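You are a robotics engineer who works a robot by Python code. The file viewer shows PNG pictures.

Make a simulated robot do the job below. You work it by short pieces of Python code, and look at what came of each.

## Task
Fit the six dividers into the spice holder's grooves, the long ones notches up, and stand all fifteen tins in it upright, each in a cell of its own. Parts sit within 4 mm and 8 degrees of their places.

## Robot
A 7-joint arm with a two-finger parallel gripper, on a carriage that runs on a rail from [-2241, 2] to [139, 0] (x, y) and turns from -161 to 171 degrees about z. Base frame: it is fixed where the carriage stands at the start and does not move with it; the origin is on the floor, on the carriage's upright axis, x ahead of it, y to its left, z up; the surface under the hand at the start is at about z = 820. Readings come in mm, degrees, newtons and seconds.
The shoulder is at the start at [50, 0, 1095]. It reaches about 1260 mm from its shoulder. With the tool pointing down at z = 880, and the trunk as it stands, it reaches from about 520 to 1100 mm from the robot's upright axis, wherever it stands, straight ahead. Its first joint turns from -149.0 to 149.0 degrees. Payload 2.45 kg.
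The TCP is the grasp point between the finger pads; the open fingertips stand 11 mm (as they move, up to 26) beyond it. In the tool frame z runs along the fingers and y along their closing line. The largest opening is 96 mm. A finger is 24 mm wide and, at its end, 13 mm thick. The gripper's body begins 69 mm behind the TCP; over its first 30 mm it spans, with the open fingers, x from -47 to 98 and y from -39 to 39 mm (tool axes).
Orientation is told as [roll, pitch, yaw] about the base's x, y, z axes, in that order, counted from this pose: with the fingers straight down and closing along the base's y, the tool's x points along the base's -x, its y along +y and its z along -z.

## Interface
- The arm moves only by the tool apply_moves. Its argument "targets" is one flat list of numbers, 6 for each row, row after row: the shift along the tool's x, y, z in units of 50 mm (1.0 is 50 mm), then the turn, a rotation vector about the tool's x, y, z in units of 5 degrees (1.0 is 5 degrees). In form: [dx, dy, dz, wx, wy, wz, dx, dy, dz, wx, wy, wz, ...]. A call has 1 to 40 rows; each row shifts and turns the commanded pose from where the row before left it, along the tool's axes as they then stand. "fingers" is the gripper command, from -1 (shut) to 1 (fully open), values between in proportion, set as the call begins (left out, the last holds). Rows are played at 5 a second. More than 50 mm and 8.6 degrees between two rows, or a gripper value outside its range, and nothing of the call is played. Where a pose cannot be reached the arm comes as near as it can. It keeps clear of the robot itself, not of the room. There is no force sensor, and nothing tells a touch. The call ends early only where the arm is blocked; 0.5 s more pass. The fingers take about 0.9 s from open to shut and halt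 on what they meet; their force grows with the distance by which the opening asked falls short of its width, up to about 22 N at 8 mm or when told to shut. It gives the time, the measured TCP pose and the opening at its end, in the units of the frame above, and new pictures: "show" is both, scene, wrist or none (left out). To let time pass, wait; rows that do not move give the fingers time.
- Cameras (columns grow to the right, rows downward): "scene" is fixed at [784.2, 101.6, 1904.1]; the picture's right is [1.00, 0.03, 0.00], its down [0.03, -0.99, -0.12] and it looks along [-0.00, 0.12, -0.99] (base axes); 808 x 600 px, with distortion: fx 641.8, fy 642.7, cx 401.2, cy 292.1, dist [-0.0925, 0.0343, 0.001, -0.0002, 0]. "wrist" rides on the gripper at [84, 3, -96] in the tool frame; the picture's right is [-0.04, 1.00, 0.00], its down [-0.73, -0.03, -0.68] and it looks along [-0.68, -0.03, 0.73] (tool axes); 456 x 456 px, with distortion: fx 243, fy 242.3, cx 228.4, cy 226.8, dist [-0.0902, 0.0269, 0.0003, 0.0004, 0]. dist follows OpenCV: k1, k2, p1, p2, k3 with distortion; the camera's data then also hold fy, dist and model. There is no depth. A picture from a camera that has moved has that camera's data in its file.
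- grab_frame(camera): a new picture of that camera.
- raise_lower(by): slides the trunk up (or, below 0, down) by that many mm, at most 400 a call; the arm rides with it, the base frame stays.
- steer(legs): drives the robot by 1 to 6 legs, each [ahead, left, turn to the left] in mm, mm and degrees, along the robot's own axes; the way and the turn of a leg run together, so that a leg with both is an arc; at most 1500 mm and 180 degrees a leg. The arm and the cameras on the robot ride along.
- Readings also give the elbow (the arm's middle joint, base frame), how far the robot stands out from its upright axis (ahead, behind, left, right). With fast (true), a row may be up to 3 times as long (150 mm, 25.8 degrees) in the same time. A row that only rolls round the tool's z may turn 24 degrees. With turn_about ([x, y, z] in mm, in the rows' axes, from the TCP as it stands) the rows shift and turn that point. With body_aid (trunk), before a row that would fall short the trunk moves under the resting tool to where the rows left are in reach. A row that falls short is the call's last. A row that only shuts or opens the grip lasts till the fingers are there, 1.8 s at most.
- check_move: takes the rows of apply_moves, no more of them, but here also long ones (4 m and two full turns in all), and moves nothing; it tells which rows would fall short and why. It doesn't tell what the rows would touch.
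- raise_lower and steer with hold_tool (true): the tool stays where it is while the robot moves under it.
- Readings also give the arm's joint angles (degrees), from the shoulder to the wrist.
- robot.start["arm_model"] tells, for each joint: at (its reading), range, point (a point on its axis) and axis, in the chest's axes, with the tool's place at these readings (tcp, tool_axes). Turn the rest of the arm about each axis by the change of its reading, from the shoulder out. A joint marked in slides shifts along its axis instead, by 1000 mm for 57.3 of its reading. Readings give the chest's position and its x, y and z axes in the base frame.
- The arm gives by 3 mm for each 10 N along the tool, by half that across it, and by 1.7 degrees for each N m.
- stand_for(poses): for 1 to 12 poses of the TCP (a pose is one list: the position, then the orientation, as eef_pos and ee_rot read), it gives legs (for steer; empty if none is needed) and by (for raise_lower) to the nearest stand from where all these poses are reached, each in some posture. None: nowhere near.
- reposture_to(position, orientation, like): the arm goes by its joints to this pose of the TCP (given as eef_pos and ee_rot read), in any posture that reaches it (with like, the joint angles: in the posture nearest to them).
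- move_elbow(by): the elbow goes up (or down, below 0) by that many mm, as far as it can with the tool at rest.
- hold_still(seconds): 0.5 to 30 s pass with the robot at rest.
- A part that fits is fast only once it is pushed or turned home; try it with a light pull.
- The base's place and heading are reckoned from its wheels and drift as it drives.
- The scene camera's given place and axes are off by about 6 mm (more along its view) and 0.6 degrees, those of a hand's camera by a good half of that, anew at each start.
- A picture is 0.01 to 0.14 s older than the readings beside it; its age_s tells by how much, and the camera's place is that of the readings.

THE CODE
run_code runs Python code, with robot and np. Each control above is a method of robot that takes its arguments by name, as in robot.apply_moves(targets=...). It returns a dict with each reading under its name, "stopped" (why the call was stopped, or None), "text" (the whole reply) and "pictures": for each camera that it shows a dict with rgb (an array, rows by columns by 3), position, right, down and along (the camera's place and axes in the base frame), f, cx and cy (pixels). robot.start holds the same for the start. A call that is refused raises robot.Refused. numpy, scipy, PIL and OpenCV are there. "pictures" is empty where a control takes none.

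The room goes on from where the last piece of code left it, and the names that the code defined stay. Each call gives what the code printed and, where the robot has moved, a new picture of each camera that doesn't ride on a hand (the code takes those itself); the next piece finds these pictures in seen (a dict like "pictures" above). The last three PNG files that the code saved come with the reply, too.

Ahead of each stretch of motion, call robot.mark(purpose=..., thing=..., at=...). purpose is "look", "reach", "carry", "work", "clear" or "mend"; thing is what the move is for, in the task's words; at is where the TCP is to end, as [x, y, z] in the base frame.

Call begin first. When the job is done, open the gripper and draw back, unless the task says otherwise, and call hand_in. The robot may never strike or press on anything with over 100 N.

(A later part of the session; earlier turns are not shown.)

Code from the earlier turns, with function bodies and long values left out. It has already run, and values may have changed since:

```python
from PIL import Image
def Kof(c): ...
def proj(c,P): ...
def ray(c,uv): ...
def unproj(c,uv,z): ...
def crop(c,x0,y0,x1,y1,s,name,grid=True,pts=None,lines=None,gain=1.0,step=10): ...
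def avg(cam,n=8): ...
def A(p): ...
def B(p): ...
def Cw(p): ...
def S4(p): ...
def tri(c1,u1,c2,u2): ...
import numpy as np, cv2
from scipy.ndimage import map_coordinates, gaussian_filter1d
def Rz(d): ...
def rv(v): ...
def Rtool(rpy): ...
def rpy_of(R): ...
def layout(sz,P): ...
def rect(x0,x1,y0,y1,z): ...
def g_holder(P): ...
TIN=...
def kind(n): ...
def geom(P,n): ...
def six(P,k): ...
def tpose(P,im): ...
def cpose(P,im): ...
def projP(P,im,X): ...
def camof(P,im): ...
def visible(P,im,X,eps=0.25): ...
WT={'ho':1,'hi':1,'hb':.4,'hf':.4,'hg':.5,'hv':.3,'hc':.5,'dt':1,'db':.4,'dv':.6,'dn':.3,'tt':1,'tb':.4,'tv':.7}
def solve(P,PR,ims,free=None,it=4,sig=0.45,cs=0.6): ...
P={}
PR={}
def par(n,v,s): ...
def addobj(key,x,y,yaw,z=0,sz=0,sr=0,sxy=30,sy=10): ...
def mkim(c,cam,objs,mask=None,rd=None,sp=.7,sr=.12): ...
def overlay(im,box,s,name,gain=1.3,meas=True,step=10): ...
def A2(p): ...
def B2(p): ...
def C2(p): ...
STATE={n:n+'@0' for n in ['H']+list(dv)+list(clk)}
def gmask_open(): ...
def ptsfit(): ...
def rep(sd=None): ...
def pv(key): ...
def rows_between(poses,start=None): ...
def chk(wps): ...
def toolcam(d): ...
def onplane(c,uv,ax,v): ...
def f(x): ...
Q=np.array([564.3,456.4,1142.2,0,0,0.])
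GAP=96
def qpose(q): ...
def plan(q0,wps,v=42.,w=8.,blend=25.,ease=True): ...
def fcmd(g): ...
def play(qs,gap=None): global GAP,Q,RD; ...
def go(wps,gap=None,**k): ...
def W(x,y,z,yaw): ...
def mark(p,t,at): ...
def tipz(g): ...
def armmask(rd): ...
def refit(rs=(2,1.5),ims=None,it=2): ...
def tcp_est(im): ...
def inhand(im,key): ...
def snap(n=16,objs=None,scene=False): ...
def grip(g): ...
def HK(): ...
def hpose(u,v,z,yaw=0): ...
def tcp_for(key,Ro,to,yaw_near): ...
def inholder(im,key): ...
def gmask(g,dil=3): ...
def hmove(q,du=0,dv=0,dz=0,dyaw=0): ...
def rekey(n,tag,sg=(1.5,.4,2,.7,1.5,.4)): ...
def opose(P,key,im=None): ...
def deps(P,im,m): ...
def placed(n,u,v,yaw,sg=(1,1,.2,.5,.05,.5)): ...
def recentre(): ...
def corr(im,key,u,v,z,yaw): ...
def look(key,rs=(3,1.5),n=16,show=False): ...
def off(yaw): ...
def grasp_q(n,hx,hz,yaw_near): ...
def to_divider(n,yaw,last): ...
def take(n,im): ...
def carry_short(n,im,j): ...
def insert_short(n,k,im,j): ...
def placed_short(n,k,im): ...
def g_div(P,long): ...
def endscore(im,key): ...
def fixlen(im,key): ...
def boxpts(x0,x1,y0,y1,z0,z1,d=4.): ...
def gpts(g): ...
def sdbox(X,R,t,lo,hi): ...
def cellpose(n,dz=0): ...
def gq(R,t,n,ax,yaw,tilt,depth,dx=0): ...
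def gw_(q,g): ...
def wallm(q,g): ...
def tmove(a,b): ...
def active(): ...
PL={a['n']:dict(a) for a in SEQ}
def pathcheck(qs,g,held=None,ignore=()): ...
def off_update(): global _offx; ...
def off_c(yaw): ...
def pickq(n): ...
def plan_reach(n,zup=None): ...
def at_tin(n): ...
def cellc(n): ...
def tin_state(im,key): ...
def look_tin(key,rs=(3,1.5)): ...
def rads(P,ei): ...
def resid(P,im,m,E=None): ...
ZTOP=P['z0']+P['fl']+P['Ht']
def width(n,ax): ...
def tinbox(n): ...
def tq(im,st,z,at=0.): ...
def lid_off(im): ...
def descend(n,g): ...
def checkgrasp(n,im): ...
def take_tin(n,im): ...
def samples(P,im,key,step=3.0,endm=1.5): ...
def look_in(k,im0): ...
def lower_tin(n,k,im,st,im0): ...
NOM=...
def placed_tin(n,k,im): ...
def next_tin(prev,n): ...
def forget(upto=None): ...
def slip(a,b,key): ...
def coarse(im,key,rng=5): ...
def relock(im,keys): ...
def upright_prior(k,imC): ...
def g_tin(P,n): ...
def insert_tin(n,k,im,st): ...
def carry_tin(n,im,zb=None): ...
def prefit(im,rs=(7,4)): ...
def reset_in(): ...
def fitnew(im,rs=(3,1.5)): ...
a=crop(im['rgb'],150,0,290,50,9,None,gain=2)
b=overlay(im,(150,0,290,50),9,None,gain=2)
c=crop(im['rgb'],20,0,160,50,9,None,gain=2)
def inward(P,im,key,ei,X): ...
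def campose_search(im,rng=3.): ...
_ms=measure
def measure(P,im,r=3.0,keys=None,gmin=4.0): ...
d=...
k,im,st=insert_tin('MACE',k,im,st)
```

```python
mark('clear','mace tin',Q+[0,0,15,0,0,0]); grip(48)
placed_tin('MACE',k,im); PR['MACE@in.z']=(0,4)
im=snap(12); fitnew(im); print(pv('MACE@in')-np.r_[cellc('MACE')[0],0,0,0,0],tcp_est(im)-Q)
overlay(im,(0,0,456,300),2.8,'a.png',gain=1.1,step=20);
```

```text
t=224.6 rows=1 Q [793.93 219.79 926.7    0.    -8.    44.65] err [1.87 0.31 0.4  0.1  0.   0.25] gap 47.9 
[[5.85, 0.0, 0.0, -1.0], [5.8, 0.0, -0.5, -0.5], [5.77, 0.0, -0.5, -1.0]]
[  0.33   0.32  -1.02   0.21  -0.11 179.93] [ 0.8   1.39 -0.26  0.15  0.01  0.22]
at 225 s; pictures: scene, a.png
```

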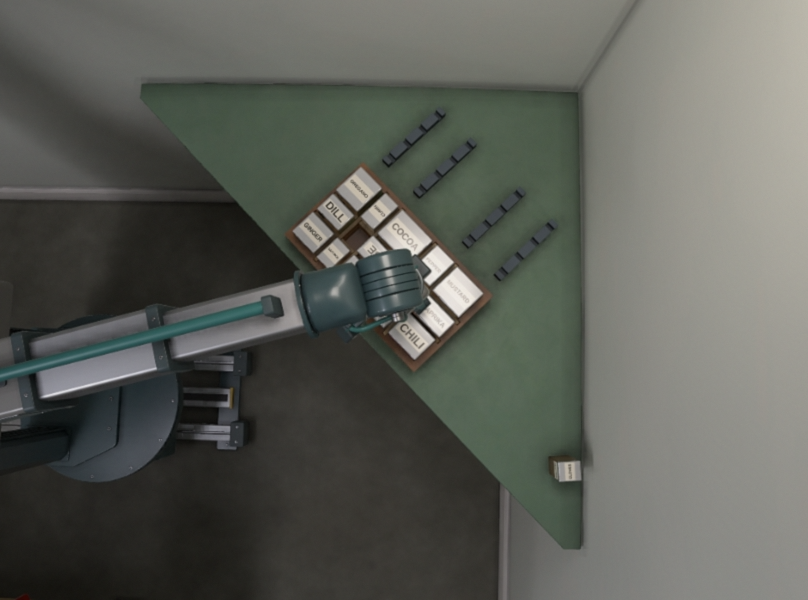

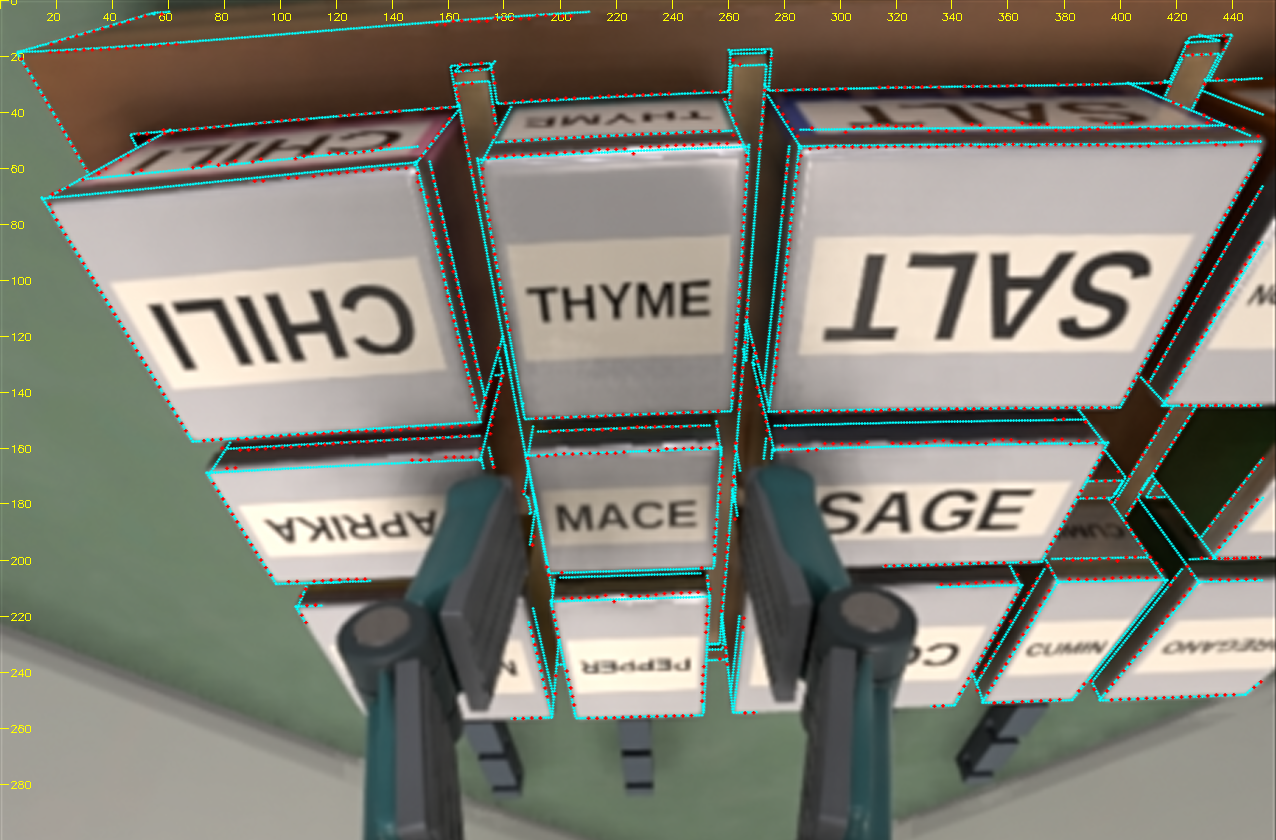

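```python
PL['CLOVES'].update(tilt=12,dx=-2.5,dep=13); off_update(); n='CLOVES'
g=pickq(n); print(wallm(g+off_c(g[5]),48))
up=Q.copy(); up[2]+=15; ov=g.copy(); ov[2]+=ZTOP+15-gw_(g,48)[:,2].min(); ov[0]-=9; end=ov.copy(); end[2]-=13; end[0]+=3
qs=plan(Q,[up,ov,end],v=40,blend=[10,14]); pc=pathcheck(qs,[48]); print(pc); assert pc['wall']>7 and min(pc.values())>2
mark('reach','cloves tin',g); play(qs); im=at_tin(n)
g=pickq(n); g=g+off_c(g[5])-lid_off(im); print(RD['stands out'],gw_(tcp_est(im),GAP)[:,0].max(),wallm(g+lid_off(im),GAP))
```

```text
8.086218767615492
{'wall': 14.1, 'SALT': 14.3, 'SAGE': 6.8, 'THYME': 14.9, 'MACE': 9.0, 'CHILI': 13.9, 'PAPRIKA': 7.3, 'CLOVES': 13.4}
t=227.5 rows=12 Q [1042.83  -55.69  925.39    0.    -12.      4.81] err [ 1.37  1.39 -0.79  0.    0.    0.29] gap 47.9 
CLOVES in hand [ -10.86   -0.84 -107.71  -12.13   -0.04  -90.2 ] err [ 1.34  2.45  0.32 -0.01 -0.13  0.31]
[1074.0, 2451.0, 323.0, 218.0] 1077.7236673665338 7.175605792146598
at 228 s; pictures: scene, c.png
```

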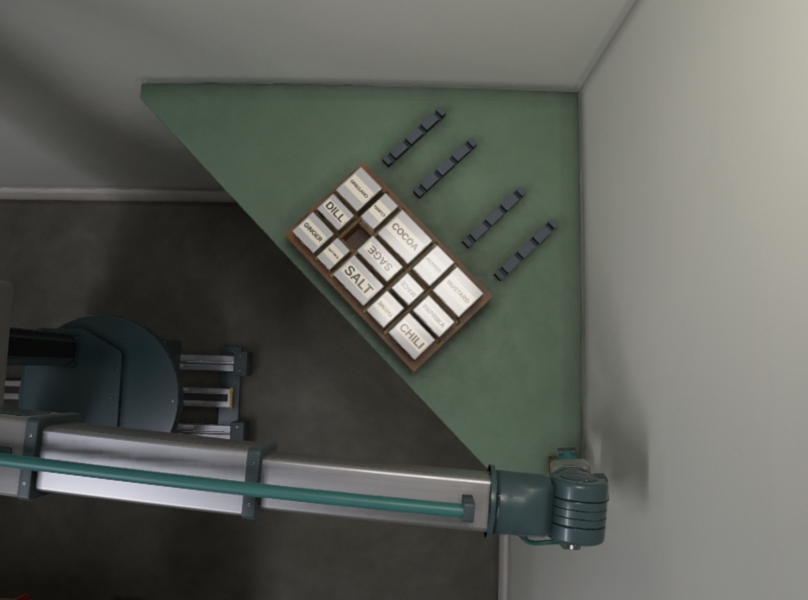

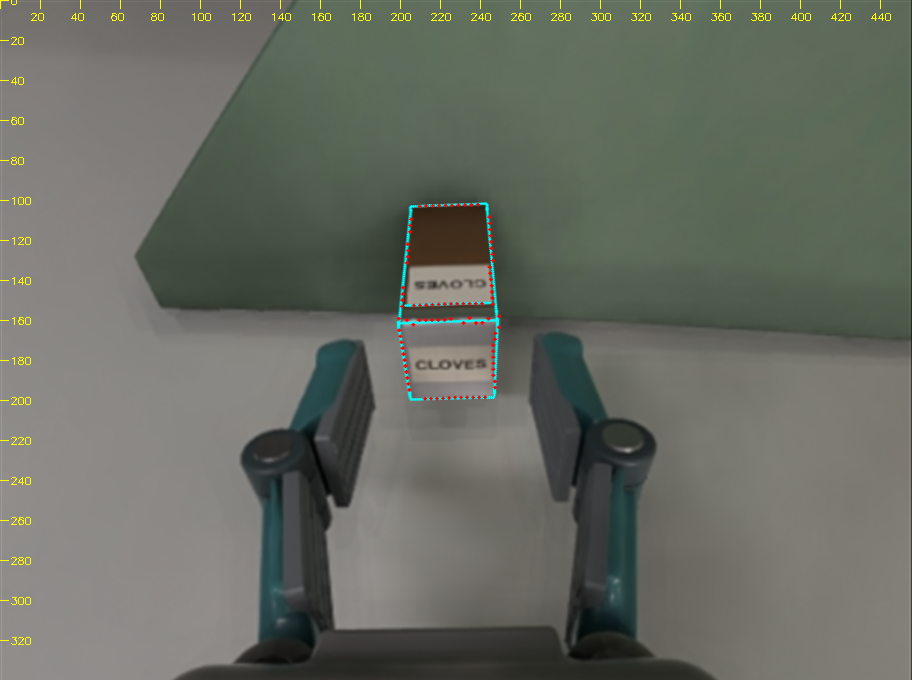

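```python
g[2]-=0.4
im=descend('CLOVES',g); checkgrasp('CLOVES',im); print(RD['stands out'], 'depth',P['z0']+P['Ht']-gw_(tcp_est(im),30)[:,2].min())
k,im,st=carry_tin('CLOVES',im)
```

```text
t=228.6 rows=3 Q [1049.33  -55.94  903.23    0.    -12.      4.92] err [0.37 1.94 0.07 0.   0.   0.28] gap 47.9 
CLOVES in hand [-12.74  -0.5  -84.96 -12.1   -0.19 -90.52] err [ 1.87  3.01  0.63  0.07 -0.1   0.24]
[1081.0, 2451.0, 323.0, 219.0] depth 12.81025082590213
t=229.4 rows=1 Q [1049.33  -55.94  903.23    0.    -12.      4.92] err [0.47 1.94 0.07 0.   0.   0.28] gap 30.1 
upright pitch 12.1
before [-12.74  -0.5  -84.96 -12.1   -0.19 -90.52] held [-12.86  -0.58 -84.93 -12.11  -0.15 -89.99]
{'wall': 7.6, 'holder': 5.4, 'SAGE': 6.2, 'SALT': 10.6, 'COCOA': 11.0, 'SAFFRON': 7.4, 'CUMIN': 7.0, 'GINGER': 11.0, 'DILL': 7.1, 'OREGANO': 11.5}
t=233.7 rows=19 Q [708.44 304.01 957.21   0.   -12.    44.99] err [ 0.86  0.69  0.89  0.    0.   -0.09] gap 30.1 
slip since grip [[0.08, -0.03, 0.95], [0.0, -0.24, 0.97]]
[[6.15, -0.5, -0.5, -0.5], [6.14, 0.0, -0.5, -1.0], [6.12, -0.5, -0.5, -1.0]]
CLOVES off centre du 1.62 dv -0.90 yaw 0.03 lean(u,v) 0.02 0.04 z 53.5 cell [31.33 36.42] in hand [-12.87  -0.6  -84.9  -12.11  -0.14 -89.98] err [ 1.19  0.47  0.14  0.16 -0.07  0.01]
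at 234 s; pictures: scene, c.png, a.png, b.png
```

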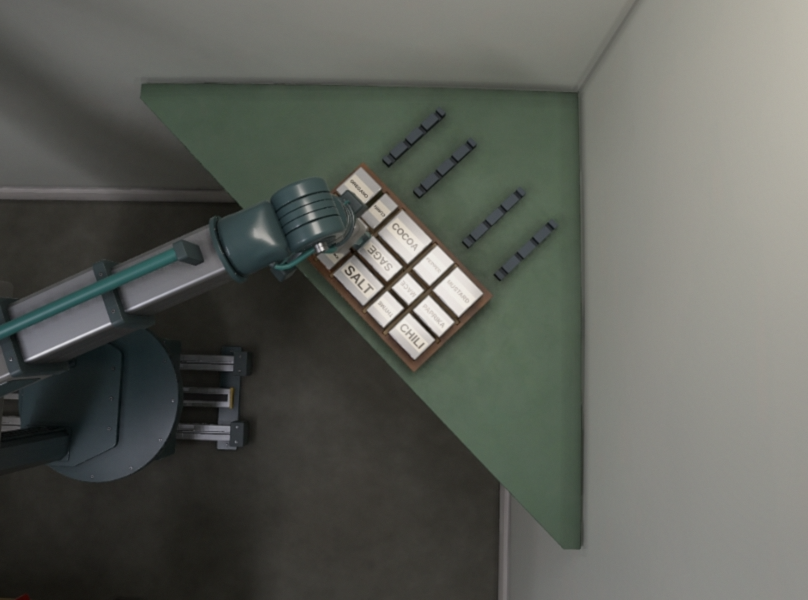

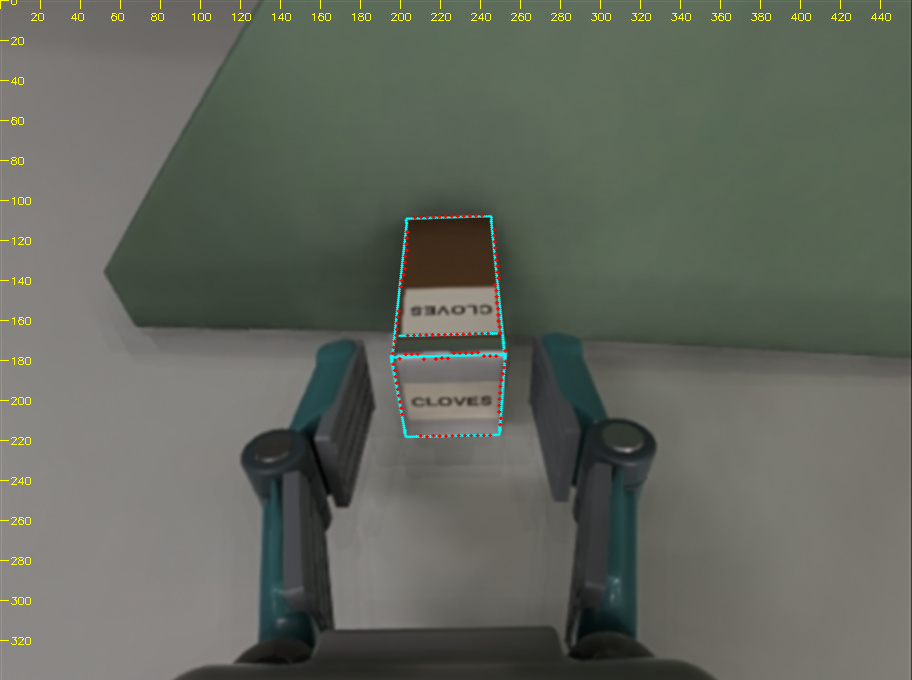

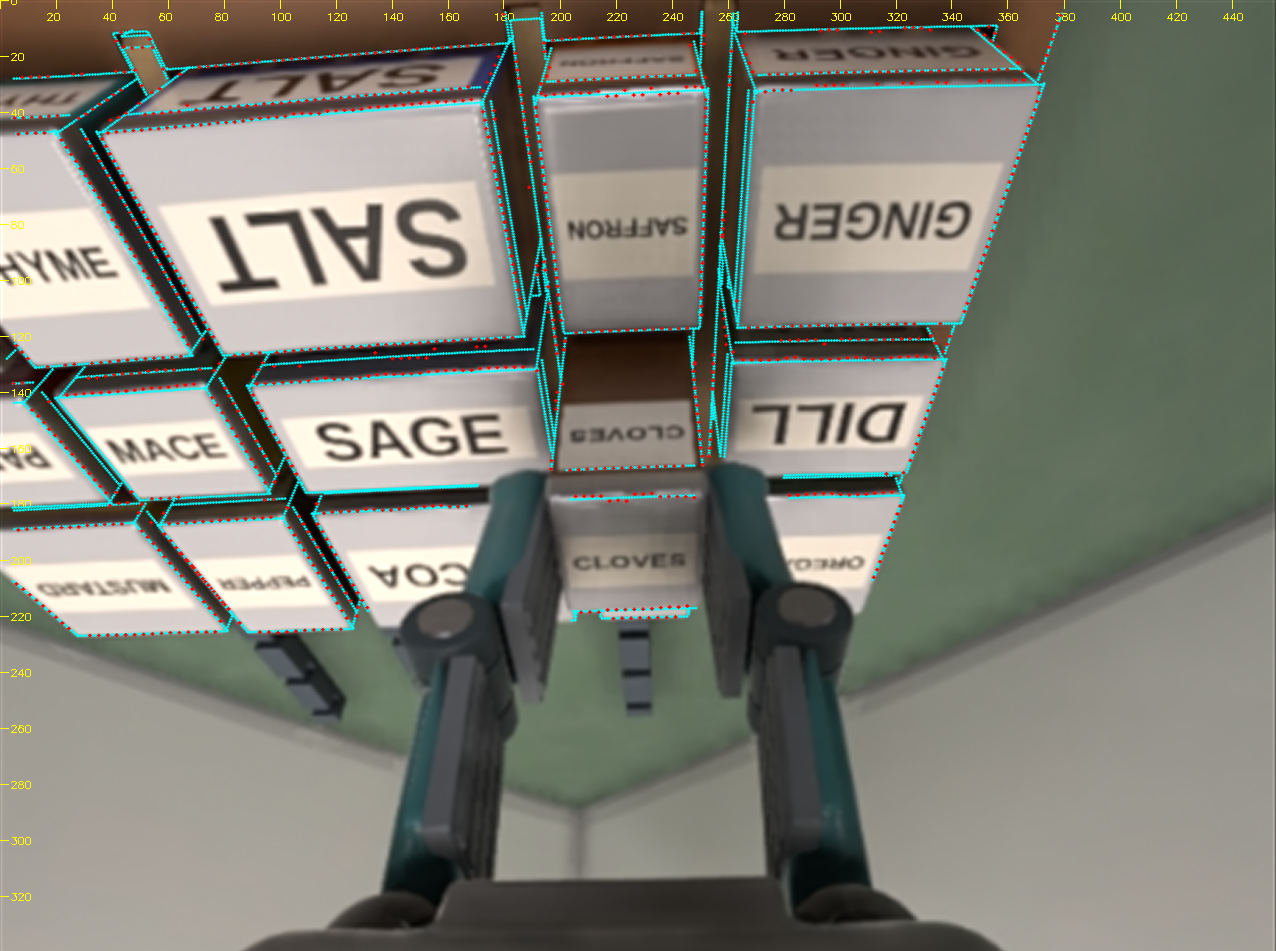

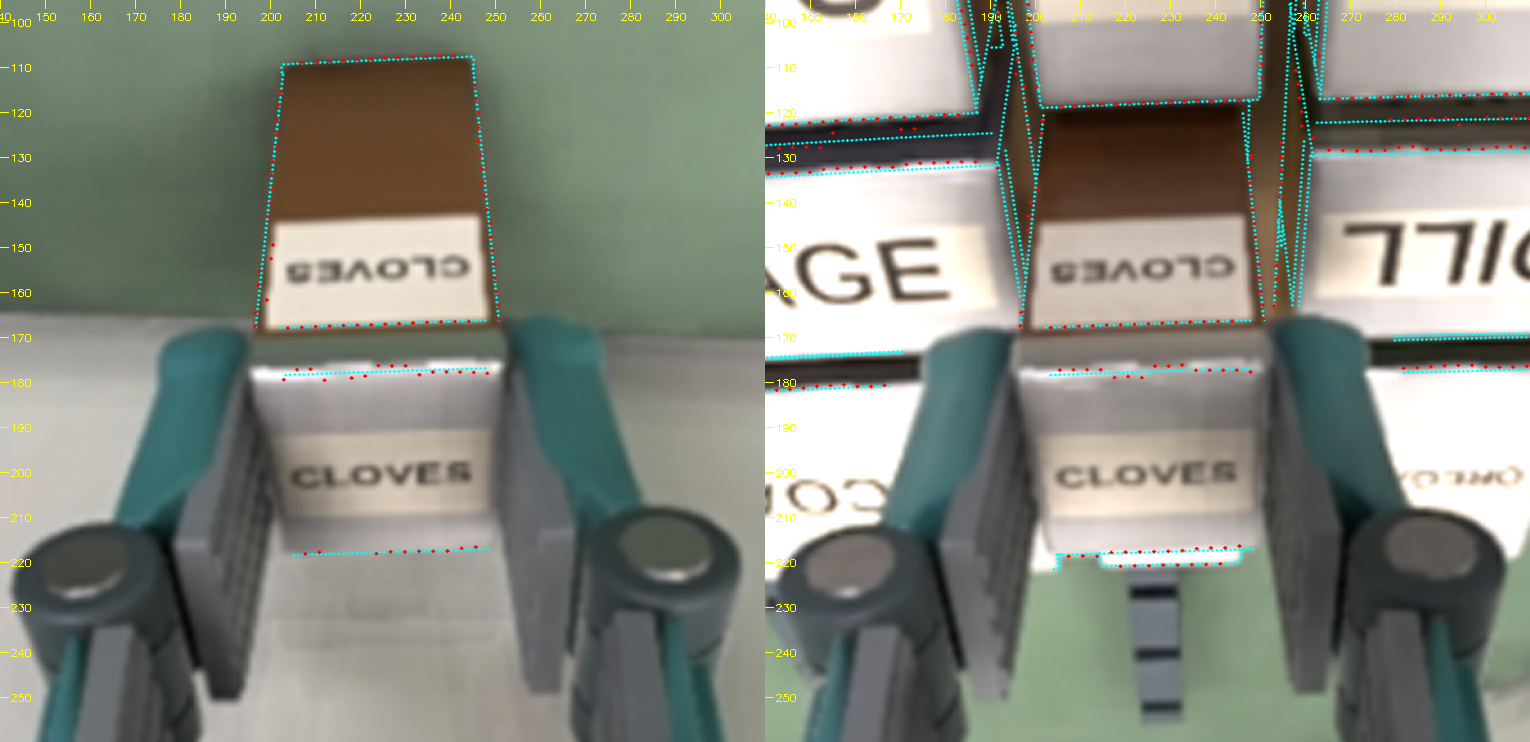

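```python
go([tq(im,st,P['Hh']+2.8)],v=10); im,st=look_tin(k)
Image.fromarray(np.vstack([overlay(im,(150,0,290,50),9,None,gain=2),overlay(im,(260,0,400,50),9,None,gain=2)])).save('b.png')
for d in NOM: print(d,pv(d+'@in')-NOM[d])
```

```text
t=234.5 rows=1 Q [707.93 305.79 954.35   0.   -12.    44.97] err [ 2.47 -0.49  0.45  0.    0.   -0.07] gap 30.1 
[[6.17, 0.5, -0.5, 0.5], [6.15, 0.5, -0.5, 0.0], [6.14, 1.0, -0.5, 0.0]]
CLOVES off centre du 0.19 dv 0.50 yaw -0.01 lean(u,v) -0.02 0.02 z 50.5 cell [31.2  36.42] in hand [-12.87  -0.59 -84.92 -12.11  -0.11 -89.97] err [ 1.58  0.75 -0.02  0.1  -0.09 -0.  ]
L1 [ 0.04 -0.07 -0.03  0.05  0.01  0.  ]
L2 [ 0.06 -0.34 -0.26  0.38 -0.02  0.03]
SA [ 0.22 -0.06 -0.23  0.4   0.   -0.01]
SB [-0.14 -0.06 -0.2  -0.19 -0.03 -0.04]
SC [ 0.22 -0.23 -0.21  0.16  0.01 -0.19]
SD [ 0.22  0.04 -0.07  0.06 -0.01 -0.03]
at 234 s; pictures: scene, a.png, b.png
```

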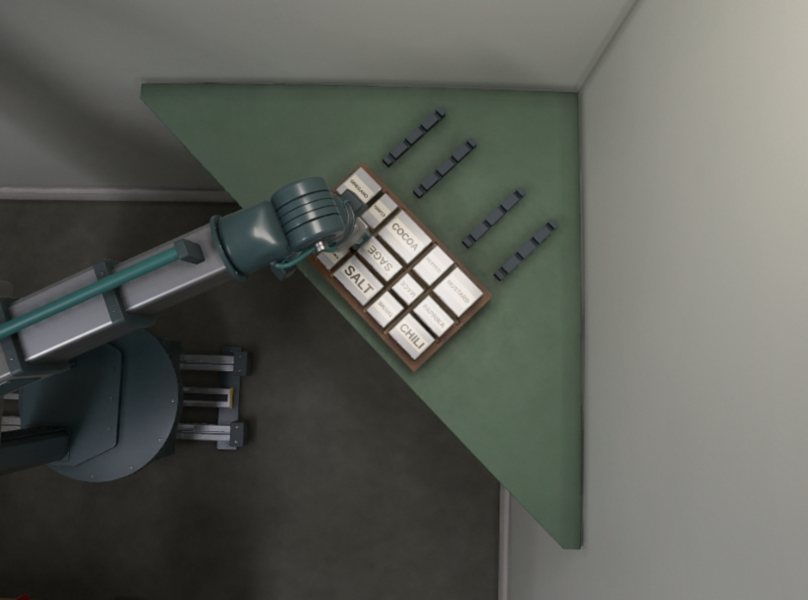

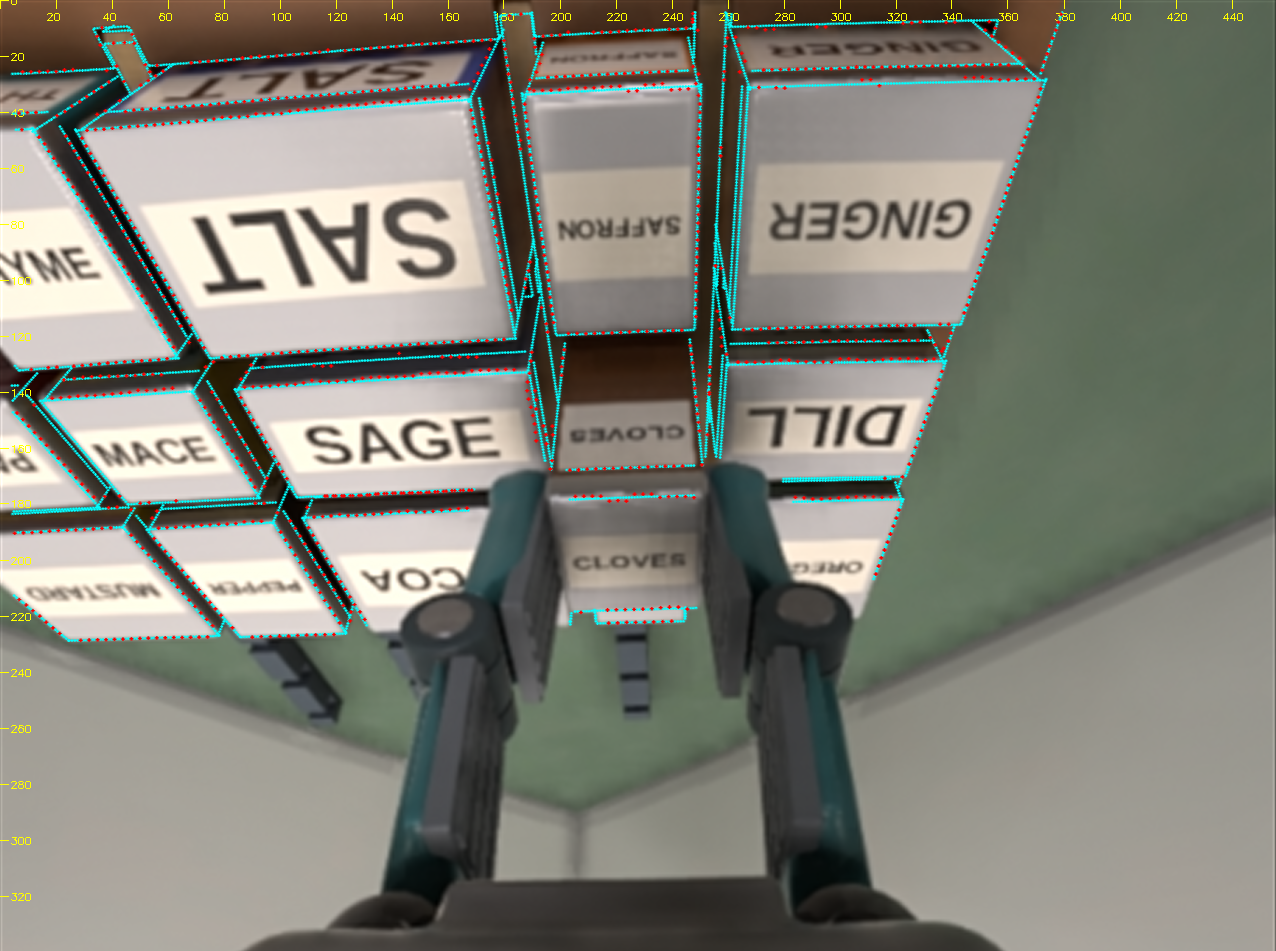

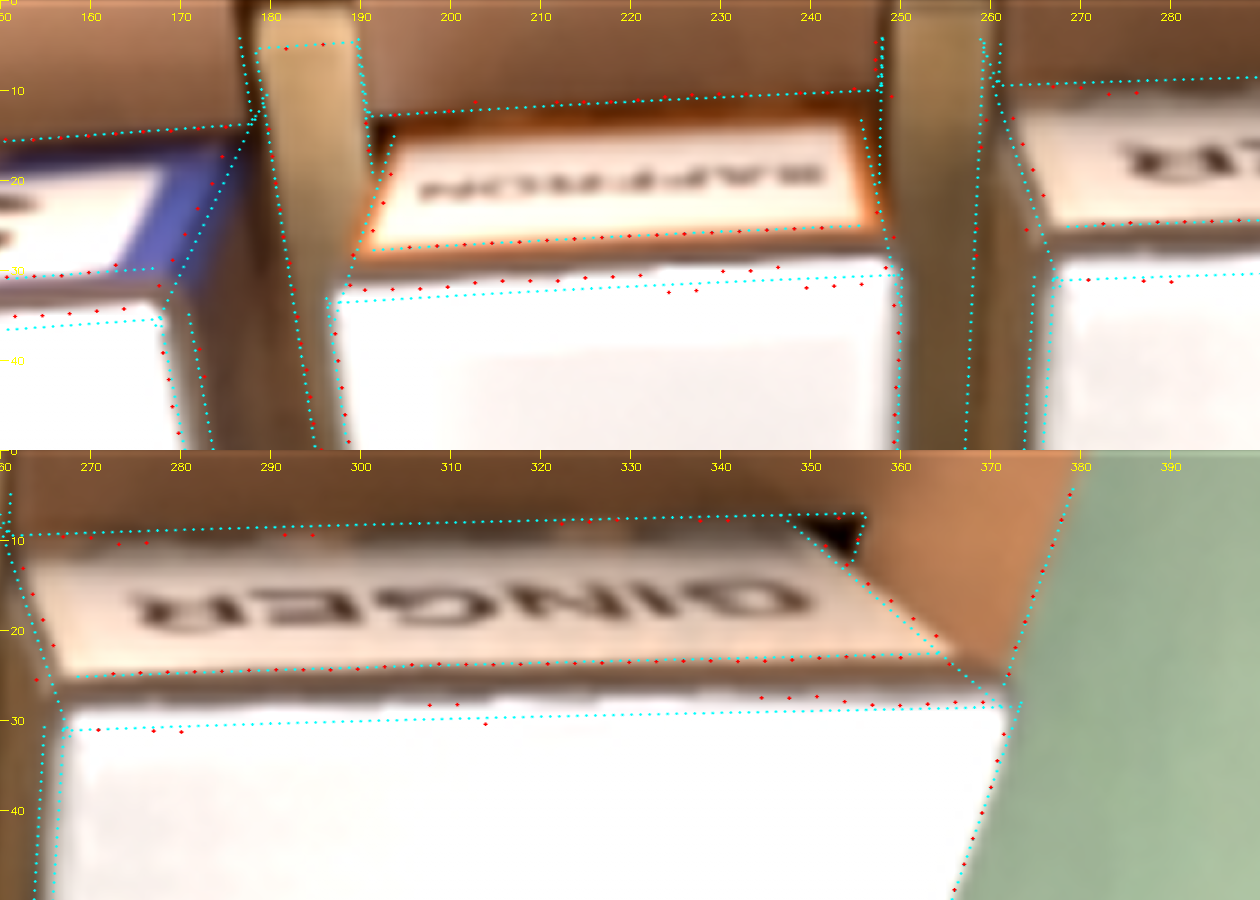

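```python
k,im,st=insert_tin('CLOVES',k,im,st)
print('tips over neighbours',gw_(tcp_est(im),30)[:,2].min()-ZTOP)
```

```text
t=235.4 rows=3 Q [707.44 305.57 947.23   0.   -12.    44.98] err [ 0.86  1.53  1.47 -0.1  -0.1  -0.08] gap 30.1 
[[6.25, -1.0, -1.0, -1.0], [6.19, -1.5, -1.0, -1.0], [6.16, -1.0, -1.0, -1.5]]
slip px [[0.01, -0.0, 1.0], [0.0, -0.08, 0.99]]
CLOVES off centre du -0.94 dv 0.49 yaw -0.01 lean(u,v) -0.05 -0.02 z 44.3 cell [31.4  36.45] in hand [-12.87  -0.59 -84.92 -12.11  -0.11 -89.97] err [ 1.11  1.84  0.93  0.06 -0.13 -0.01]
stop at 22.765663391550653
t=236.4 rows=3 Q [707.77 304.55 925.68   0.   -12.    44.99] err [ 1.13  2.15  2.72  0.   -0.1  -0.09] gap 30.1 
[[6.07, 1.0, -1.5, 0.0], [5.94, 1.0, -1.5, 0.5], [5.91, 1.5, -1.5, 0.0]]
slip px [[0.01, -0.01, 0.99], [0.0, 0.35, 0.55]]
CLOVES off centre du -0.11 dv -0.31 yaw -0.03 lean(u,v) -0.06 -0.11 z 25.0 cell [31.46 36.61] in hand [-12.87  -0.59 -84.92 -12.11  -0.11 -89.97] err [ 0.66  1.78  3.14  0.06 -0.22 -0.03]
tips over neighbours 3.8043520010519387
at 236 s; pictures: scene, a.png
```

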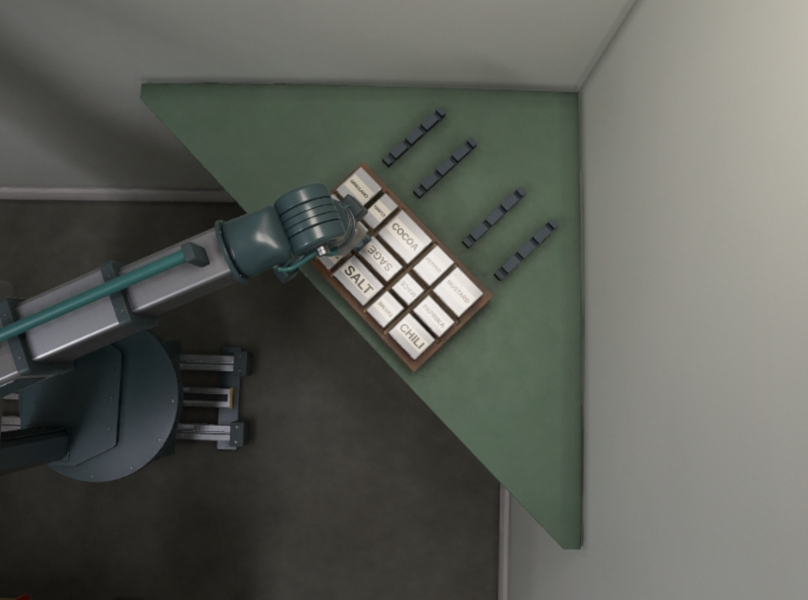

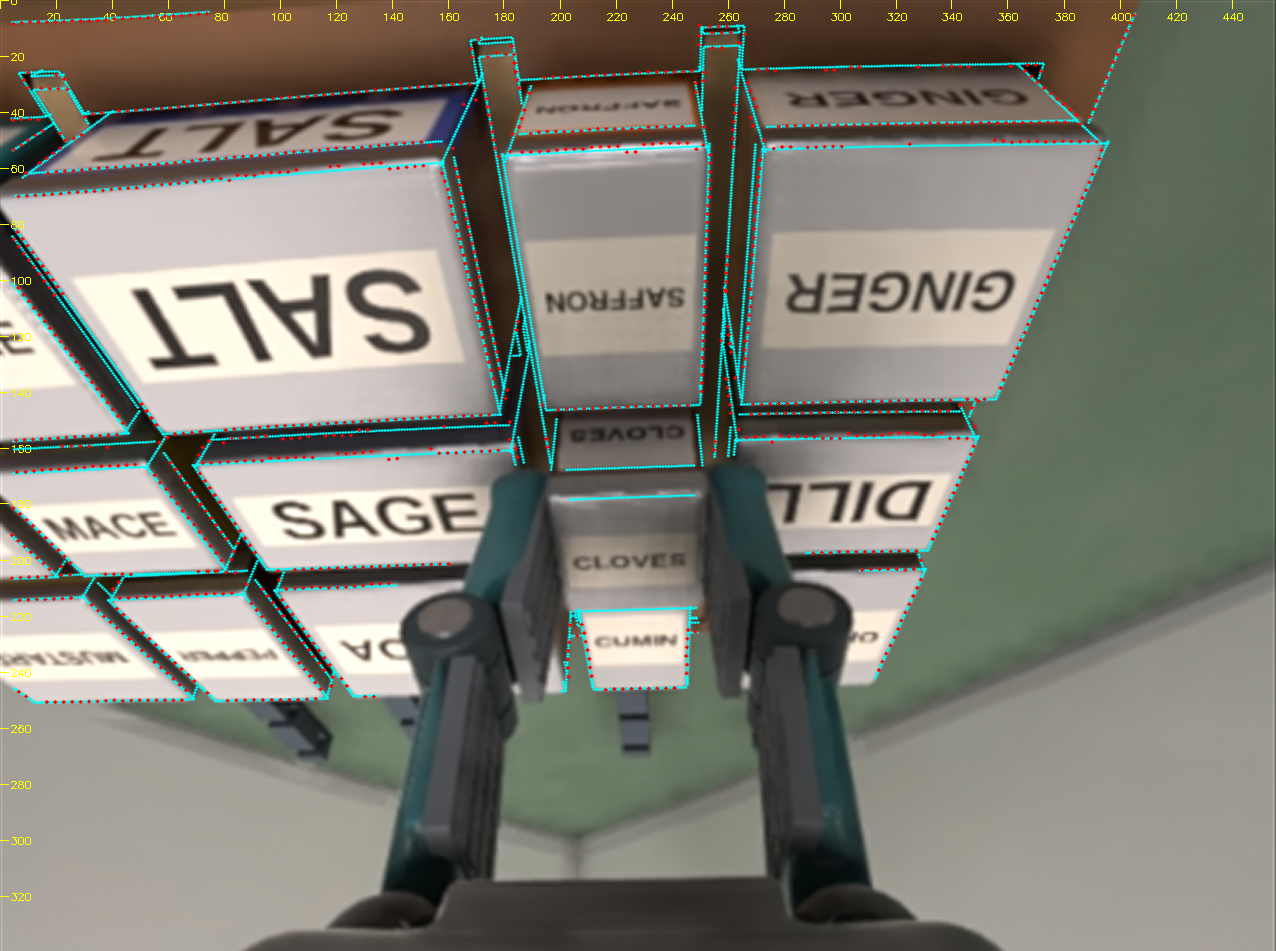

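```python
mark('clear','cloves tin',Q+[0,0,15,0,0,0]); grip(46)
placed_tin('CLOVES',k,im); PR['CLOVES@in.z']=(0,4); im=snap(12); fitnew(im)
print(pv('CLOVES@in')-np.r_[cellc('CLOVES')[0],0,0,0,0])
overlay(im,(0,0,456,300),2.8,'a.png',gain=1.1,step=20)
print(RD.get('text'))
```

```text
t=237.0 rows=1 Q [707.77 304.55 925.68   0.   -12.    44.99] err [ 0.23  1.55  1.62 -0.1  -0.2   0.01] gap 46.0 
[[6.12, -0.5, -0.5, -0.5], [6.1, -0.5, -0.5, 0.0], [6.01, -1.0, -0.5, 0.0]]
[ 0.05  0.55 -1.35 -0.39  0.05 -0.43]
clock: 237.0
eef_pos: [708.0, 306.1, 927.3]
ee_rot: [-0.1, -12.2, 45.0]
finger_gap: 46.0
joint angles: [-23.6, 93.7, 6.5, 6.4, 4.4, -82.3, -21.6]
elbow: [584.8, 232.9, 1134.4]
joints allow a turn about the tool's z of: [190.0, -150.0]
trunk travel left (down, up): [-600.0, 110.0]
robot x, y, heading: [-3.6, -0.6, -0.2]
stands out: [746.0, 2451.0, 343.0, 219.0]
chest position: [0.4, 0.1, 1095.1]
chest axes: [[1.0, 0.0, 0.0003], [0.0, 1.0, 0.0001], [-0.0003, -0.0001, 1.0]]
at 237 s; pictures: scene, a.png
```

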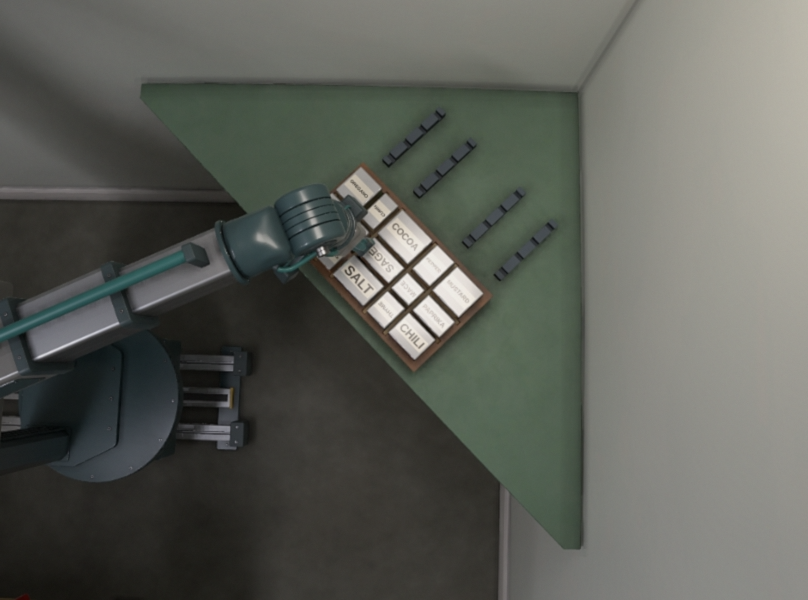

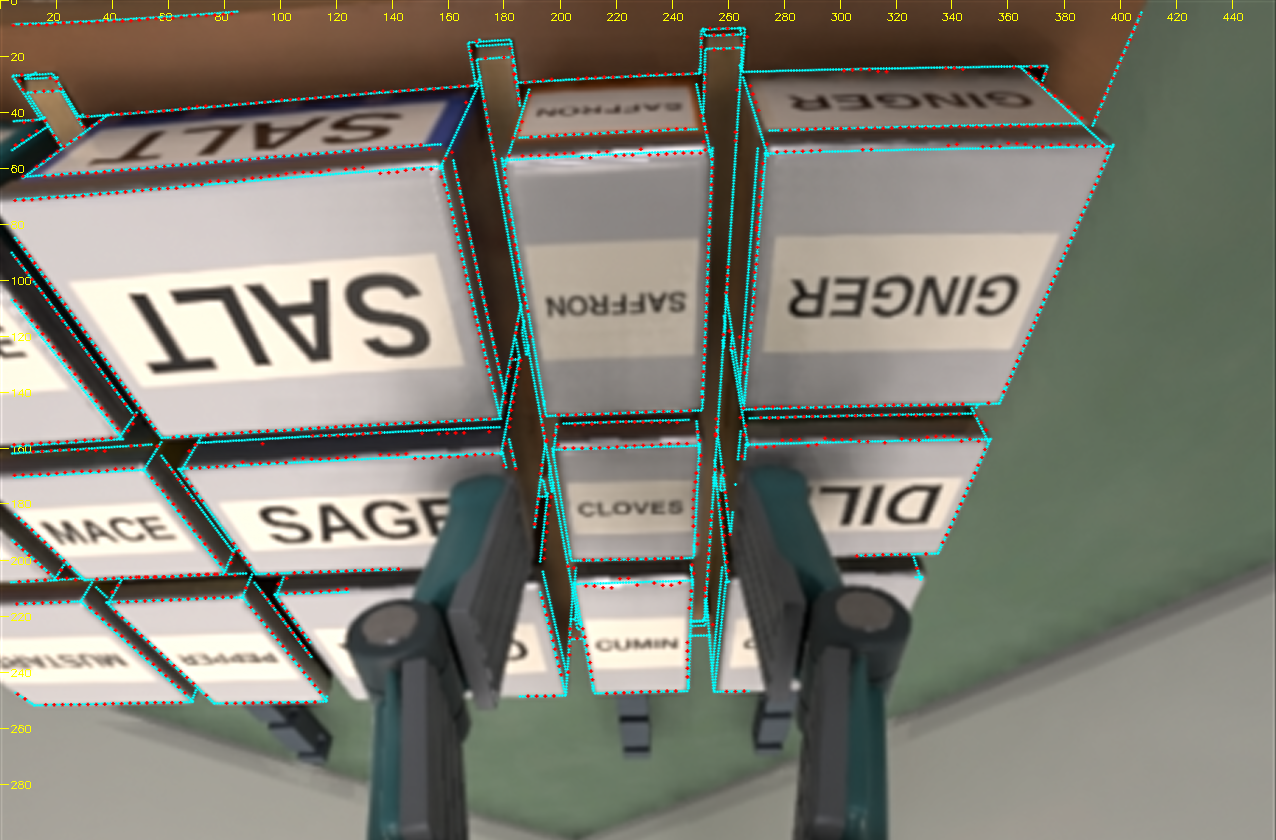

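```python
q1=Q+[0,0,60,0,0,0]
q2=np.array([590,215,1040,0,-12,45.])
qs=plan(Q,[q1,q2])
print(len(qs), pathcheck(qs,[46,70,96]))
print(np.round(qs,1))
```

```text
8 {'wall': 99.0, 'GINGER': 14.6, 'DILL': 6.5, 'CLOVES': 10.9, 'SALT': 14.6, 'SAGE': 6.4}
[[ 707.8  304.6  945.4    0.   -12.    45. ]
 [ 706.3  303.4  973.3    0.   -12.    45. ]
 [ 695.4  295.2  990.4    0.   -12.    45. ]
 [ 672.9  278.1 1001.7    0.   -12.    45. ]
 [ 646.2  257.7 1014.1    0.   -12.    45. ]
 [ 619.4  237.4 1026.4    0.   -12.    45. ]
 [ 599.4  222.1 1035.7    0.   -12.    45. ]
 [ 590.   215.  1040.     0.   -12.    45. ]]
at 237 s; pictures: none, as the robot has not moved
```

```python
mark('clear','cloves tin',q2)
play(qs,96)
c=avg('scene',10); crop(c,280,80,590,400,3.2,'a.png',gain=1.0)
w=avg('wrist',10); crop(w,0,0,456,456,2.2,'b.png',gain=1.0)
print(RD.get('text'))
```

```text
t=239.1 rows=8 Q [ 590.  215. 1040.    0.  -12.   45.] err [ 1.2  0.9 -1.5 -0.1 -0.4  0. ] gap 95.9 
clock: 239.1
eef_pos: [591.2, 215.9, 1038.5]
ee_rot: [-0.1, -12.4, 45.0]
finger_gap: 95.9
joint angles: [-19.9, 106.1, 3.0, 2.9, 5.1, -94.8, -24.2]
elbow: [466.5, 154.8, 1222.4]
joints allow a turn about the tool's z of: [190.0, -140.0]
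trunk travel left (down, up): [-600.0, 110.0]
robot x, y, heading: [-3.6, -0.6, -0.2]
stands out: [644.0, 2451.0, 323.0, 219.0]
chest position: [0.7, 0.2, 1095.1]
chest axes: [[1.0, 0.0, 0.0], [0.0, 1.0, 0.0], [0.0, 0.0, 1.0]]
at 239 s; pictures: scene, a.png, b.png
```

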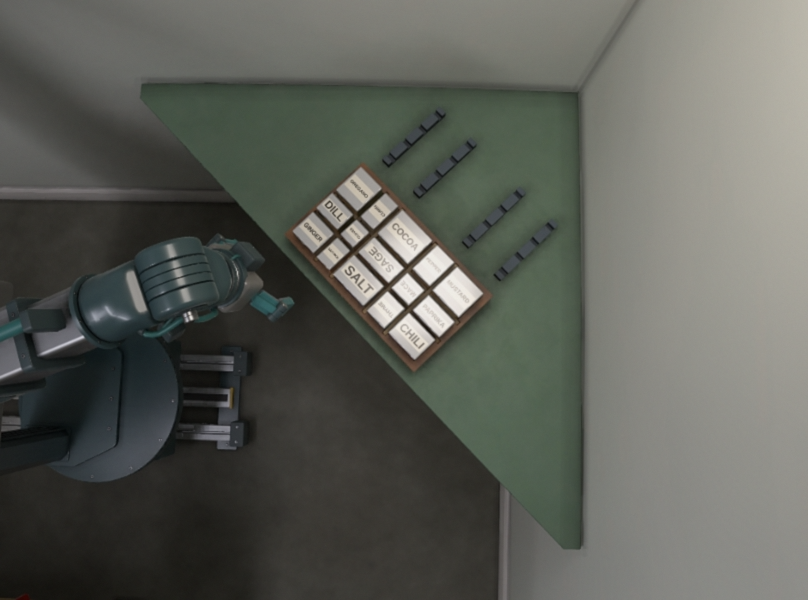

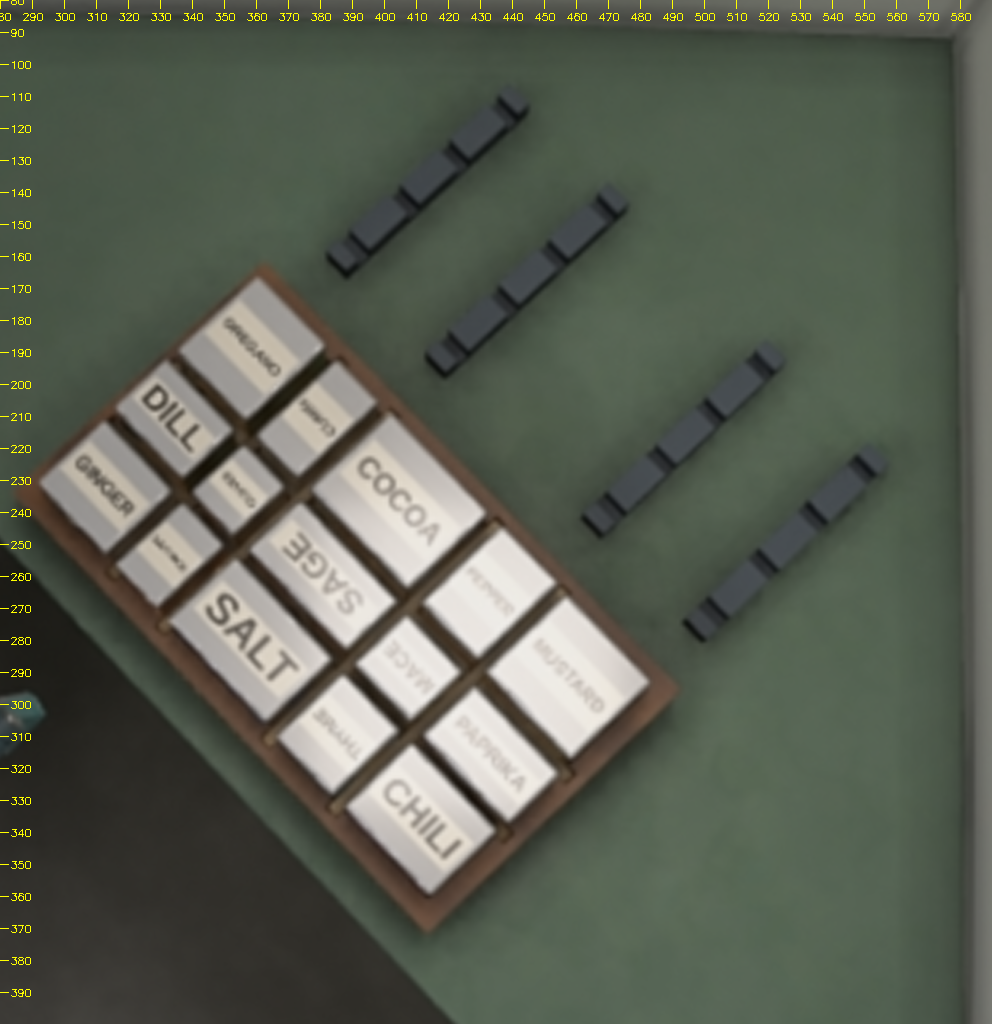

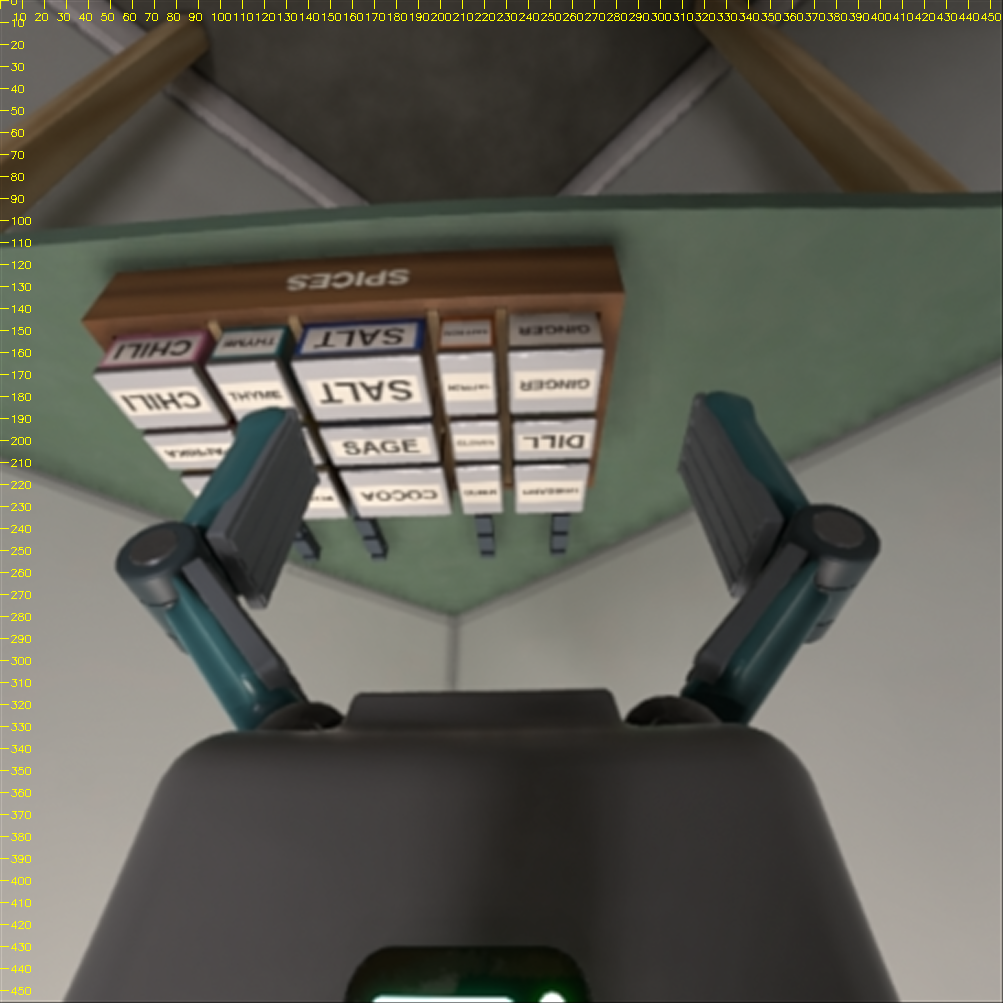

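```python
im=snap(12); fitnew(im)
for n in TIN:
    print(n, STATE[n], np.round(pv(STATE[n])-np.r_[cellc(n)[0],0,0,0,0],1))
for n in STATE:
    if n not in TIN:
        try: print(n, STATE[n], np.round(pv(STATE[n]),1))
        except Exception as e: print(n, STATE[n], e)
overlay(im,(20,90,320,270),4,'a.png',gain=1.1,step=20)
```

```text
GINGER GINGER@in [ 0.1 -0.4 -0.2 -0.9  0.3  0.4]
DILL DILL@in [-0.5  0.   0.4  0.1 -0.3 -0.1]
OREGANO OREGANO@in [-0.1  0.  -0.  -0.  -0.1  0.1]
SAFFRON SAFFRON@in [-0.1  0.1  0.2 -0.1  0.1 -0. ]
CLOVES CLOVES@in [ 0.1  0.6 -1.3 -0.4  0.1 -0.5]
SALT SALT@in [ 0.1 -0.2  0.4 -0.3 -0.1 -0.2]
SAGE SAGE@in [   0.9   -0.2    0.5   -0.1   -0.3 -180. ]
COCOA COCOA@in [ 0.4 -0.3  0.2  0.2  0.2  0.1]
THYME THYME@in [   0.1   -0.1   -0.1    0.1   -0.1 -179.9]
MACE MACE@in [  0.4  -0.5   0.1  -0.1  -0.  180. ]
PEPPER PEPPER@in [  0.4  -0.2   0.6  -0.2  -0.1 180.1]
CHILI CHILI@in [-0.2  0.8  0.1 -0.4 -0.   0.1]
PAPRIKA PAPRIKA@in [ 0.4 -0.4 -0.1  0.1 -0.1  0.3]
MUSTARD MUSTARD@in [-0.1 -0.1  0.   0.2 -0.1  0.2]
CUMIN CUMIN@in [ 0.3 -0.1 -0.4  0.   0.1  0. ]
H H@0 [764.7 265.6   0.    0.    0.  -45. ]
SA SA@in [-87.    0.1  -0.1   0.    0.   89.9]
SB SB@in [-49.2  -0.1  -0.2  -0.2  -0.   90. ]
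SC SC@in [29.1 -0.3 -0.1  0.1  0.  89.9]
SD SD@in [77.  -0.  -0.1  0.  -0.  90. ]
L1 L1@in [  0.  -26.5  -0.    0.    0.    0. ]
L2 L2@in [ 0.  16.3 -0.1  0.2 -0.   0. ]
at 239 s; pictures: a.png
```

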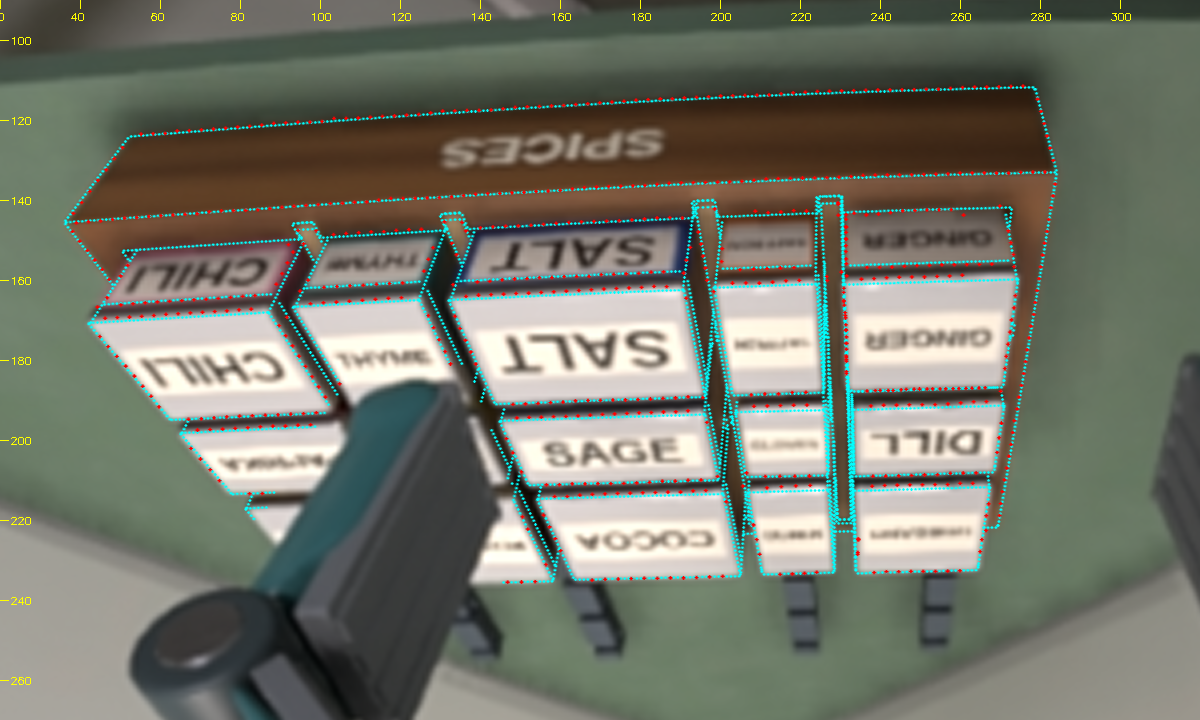

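Request:
hand_in()

```text
Handed in.
```

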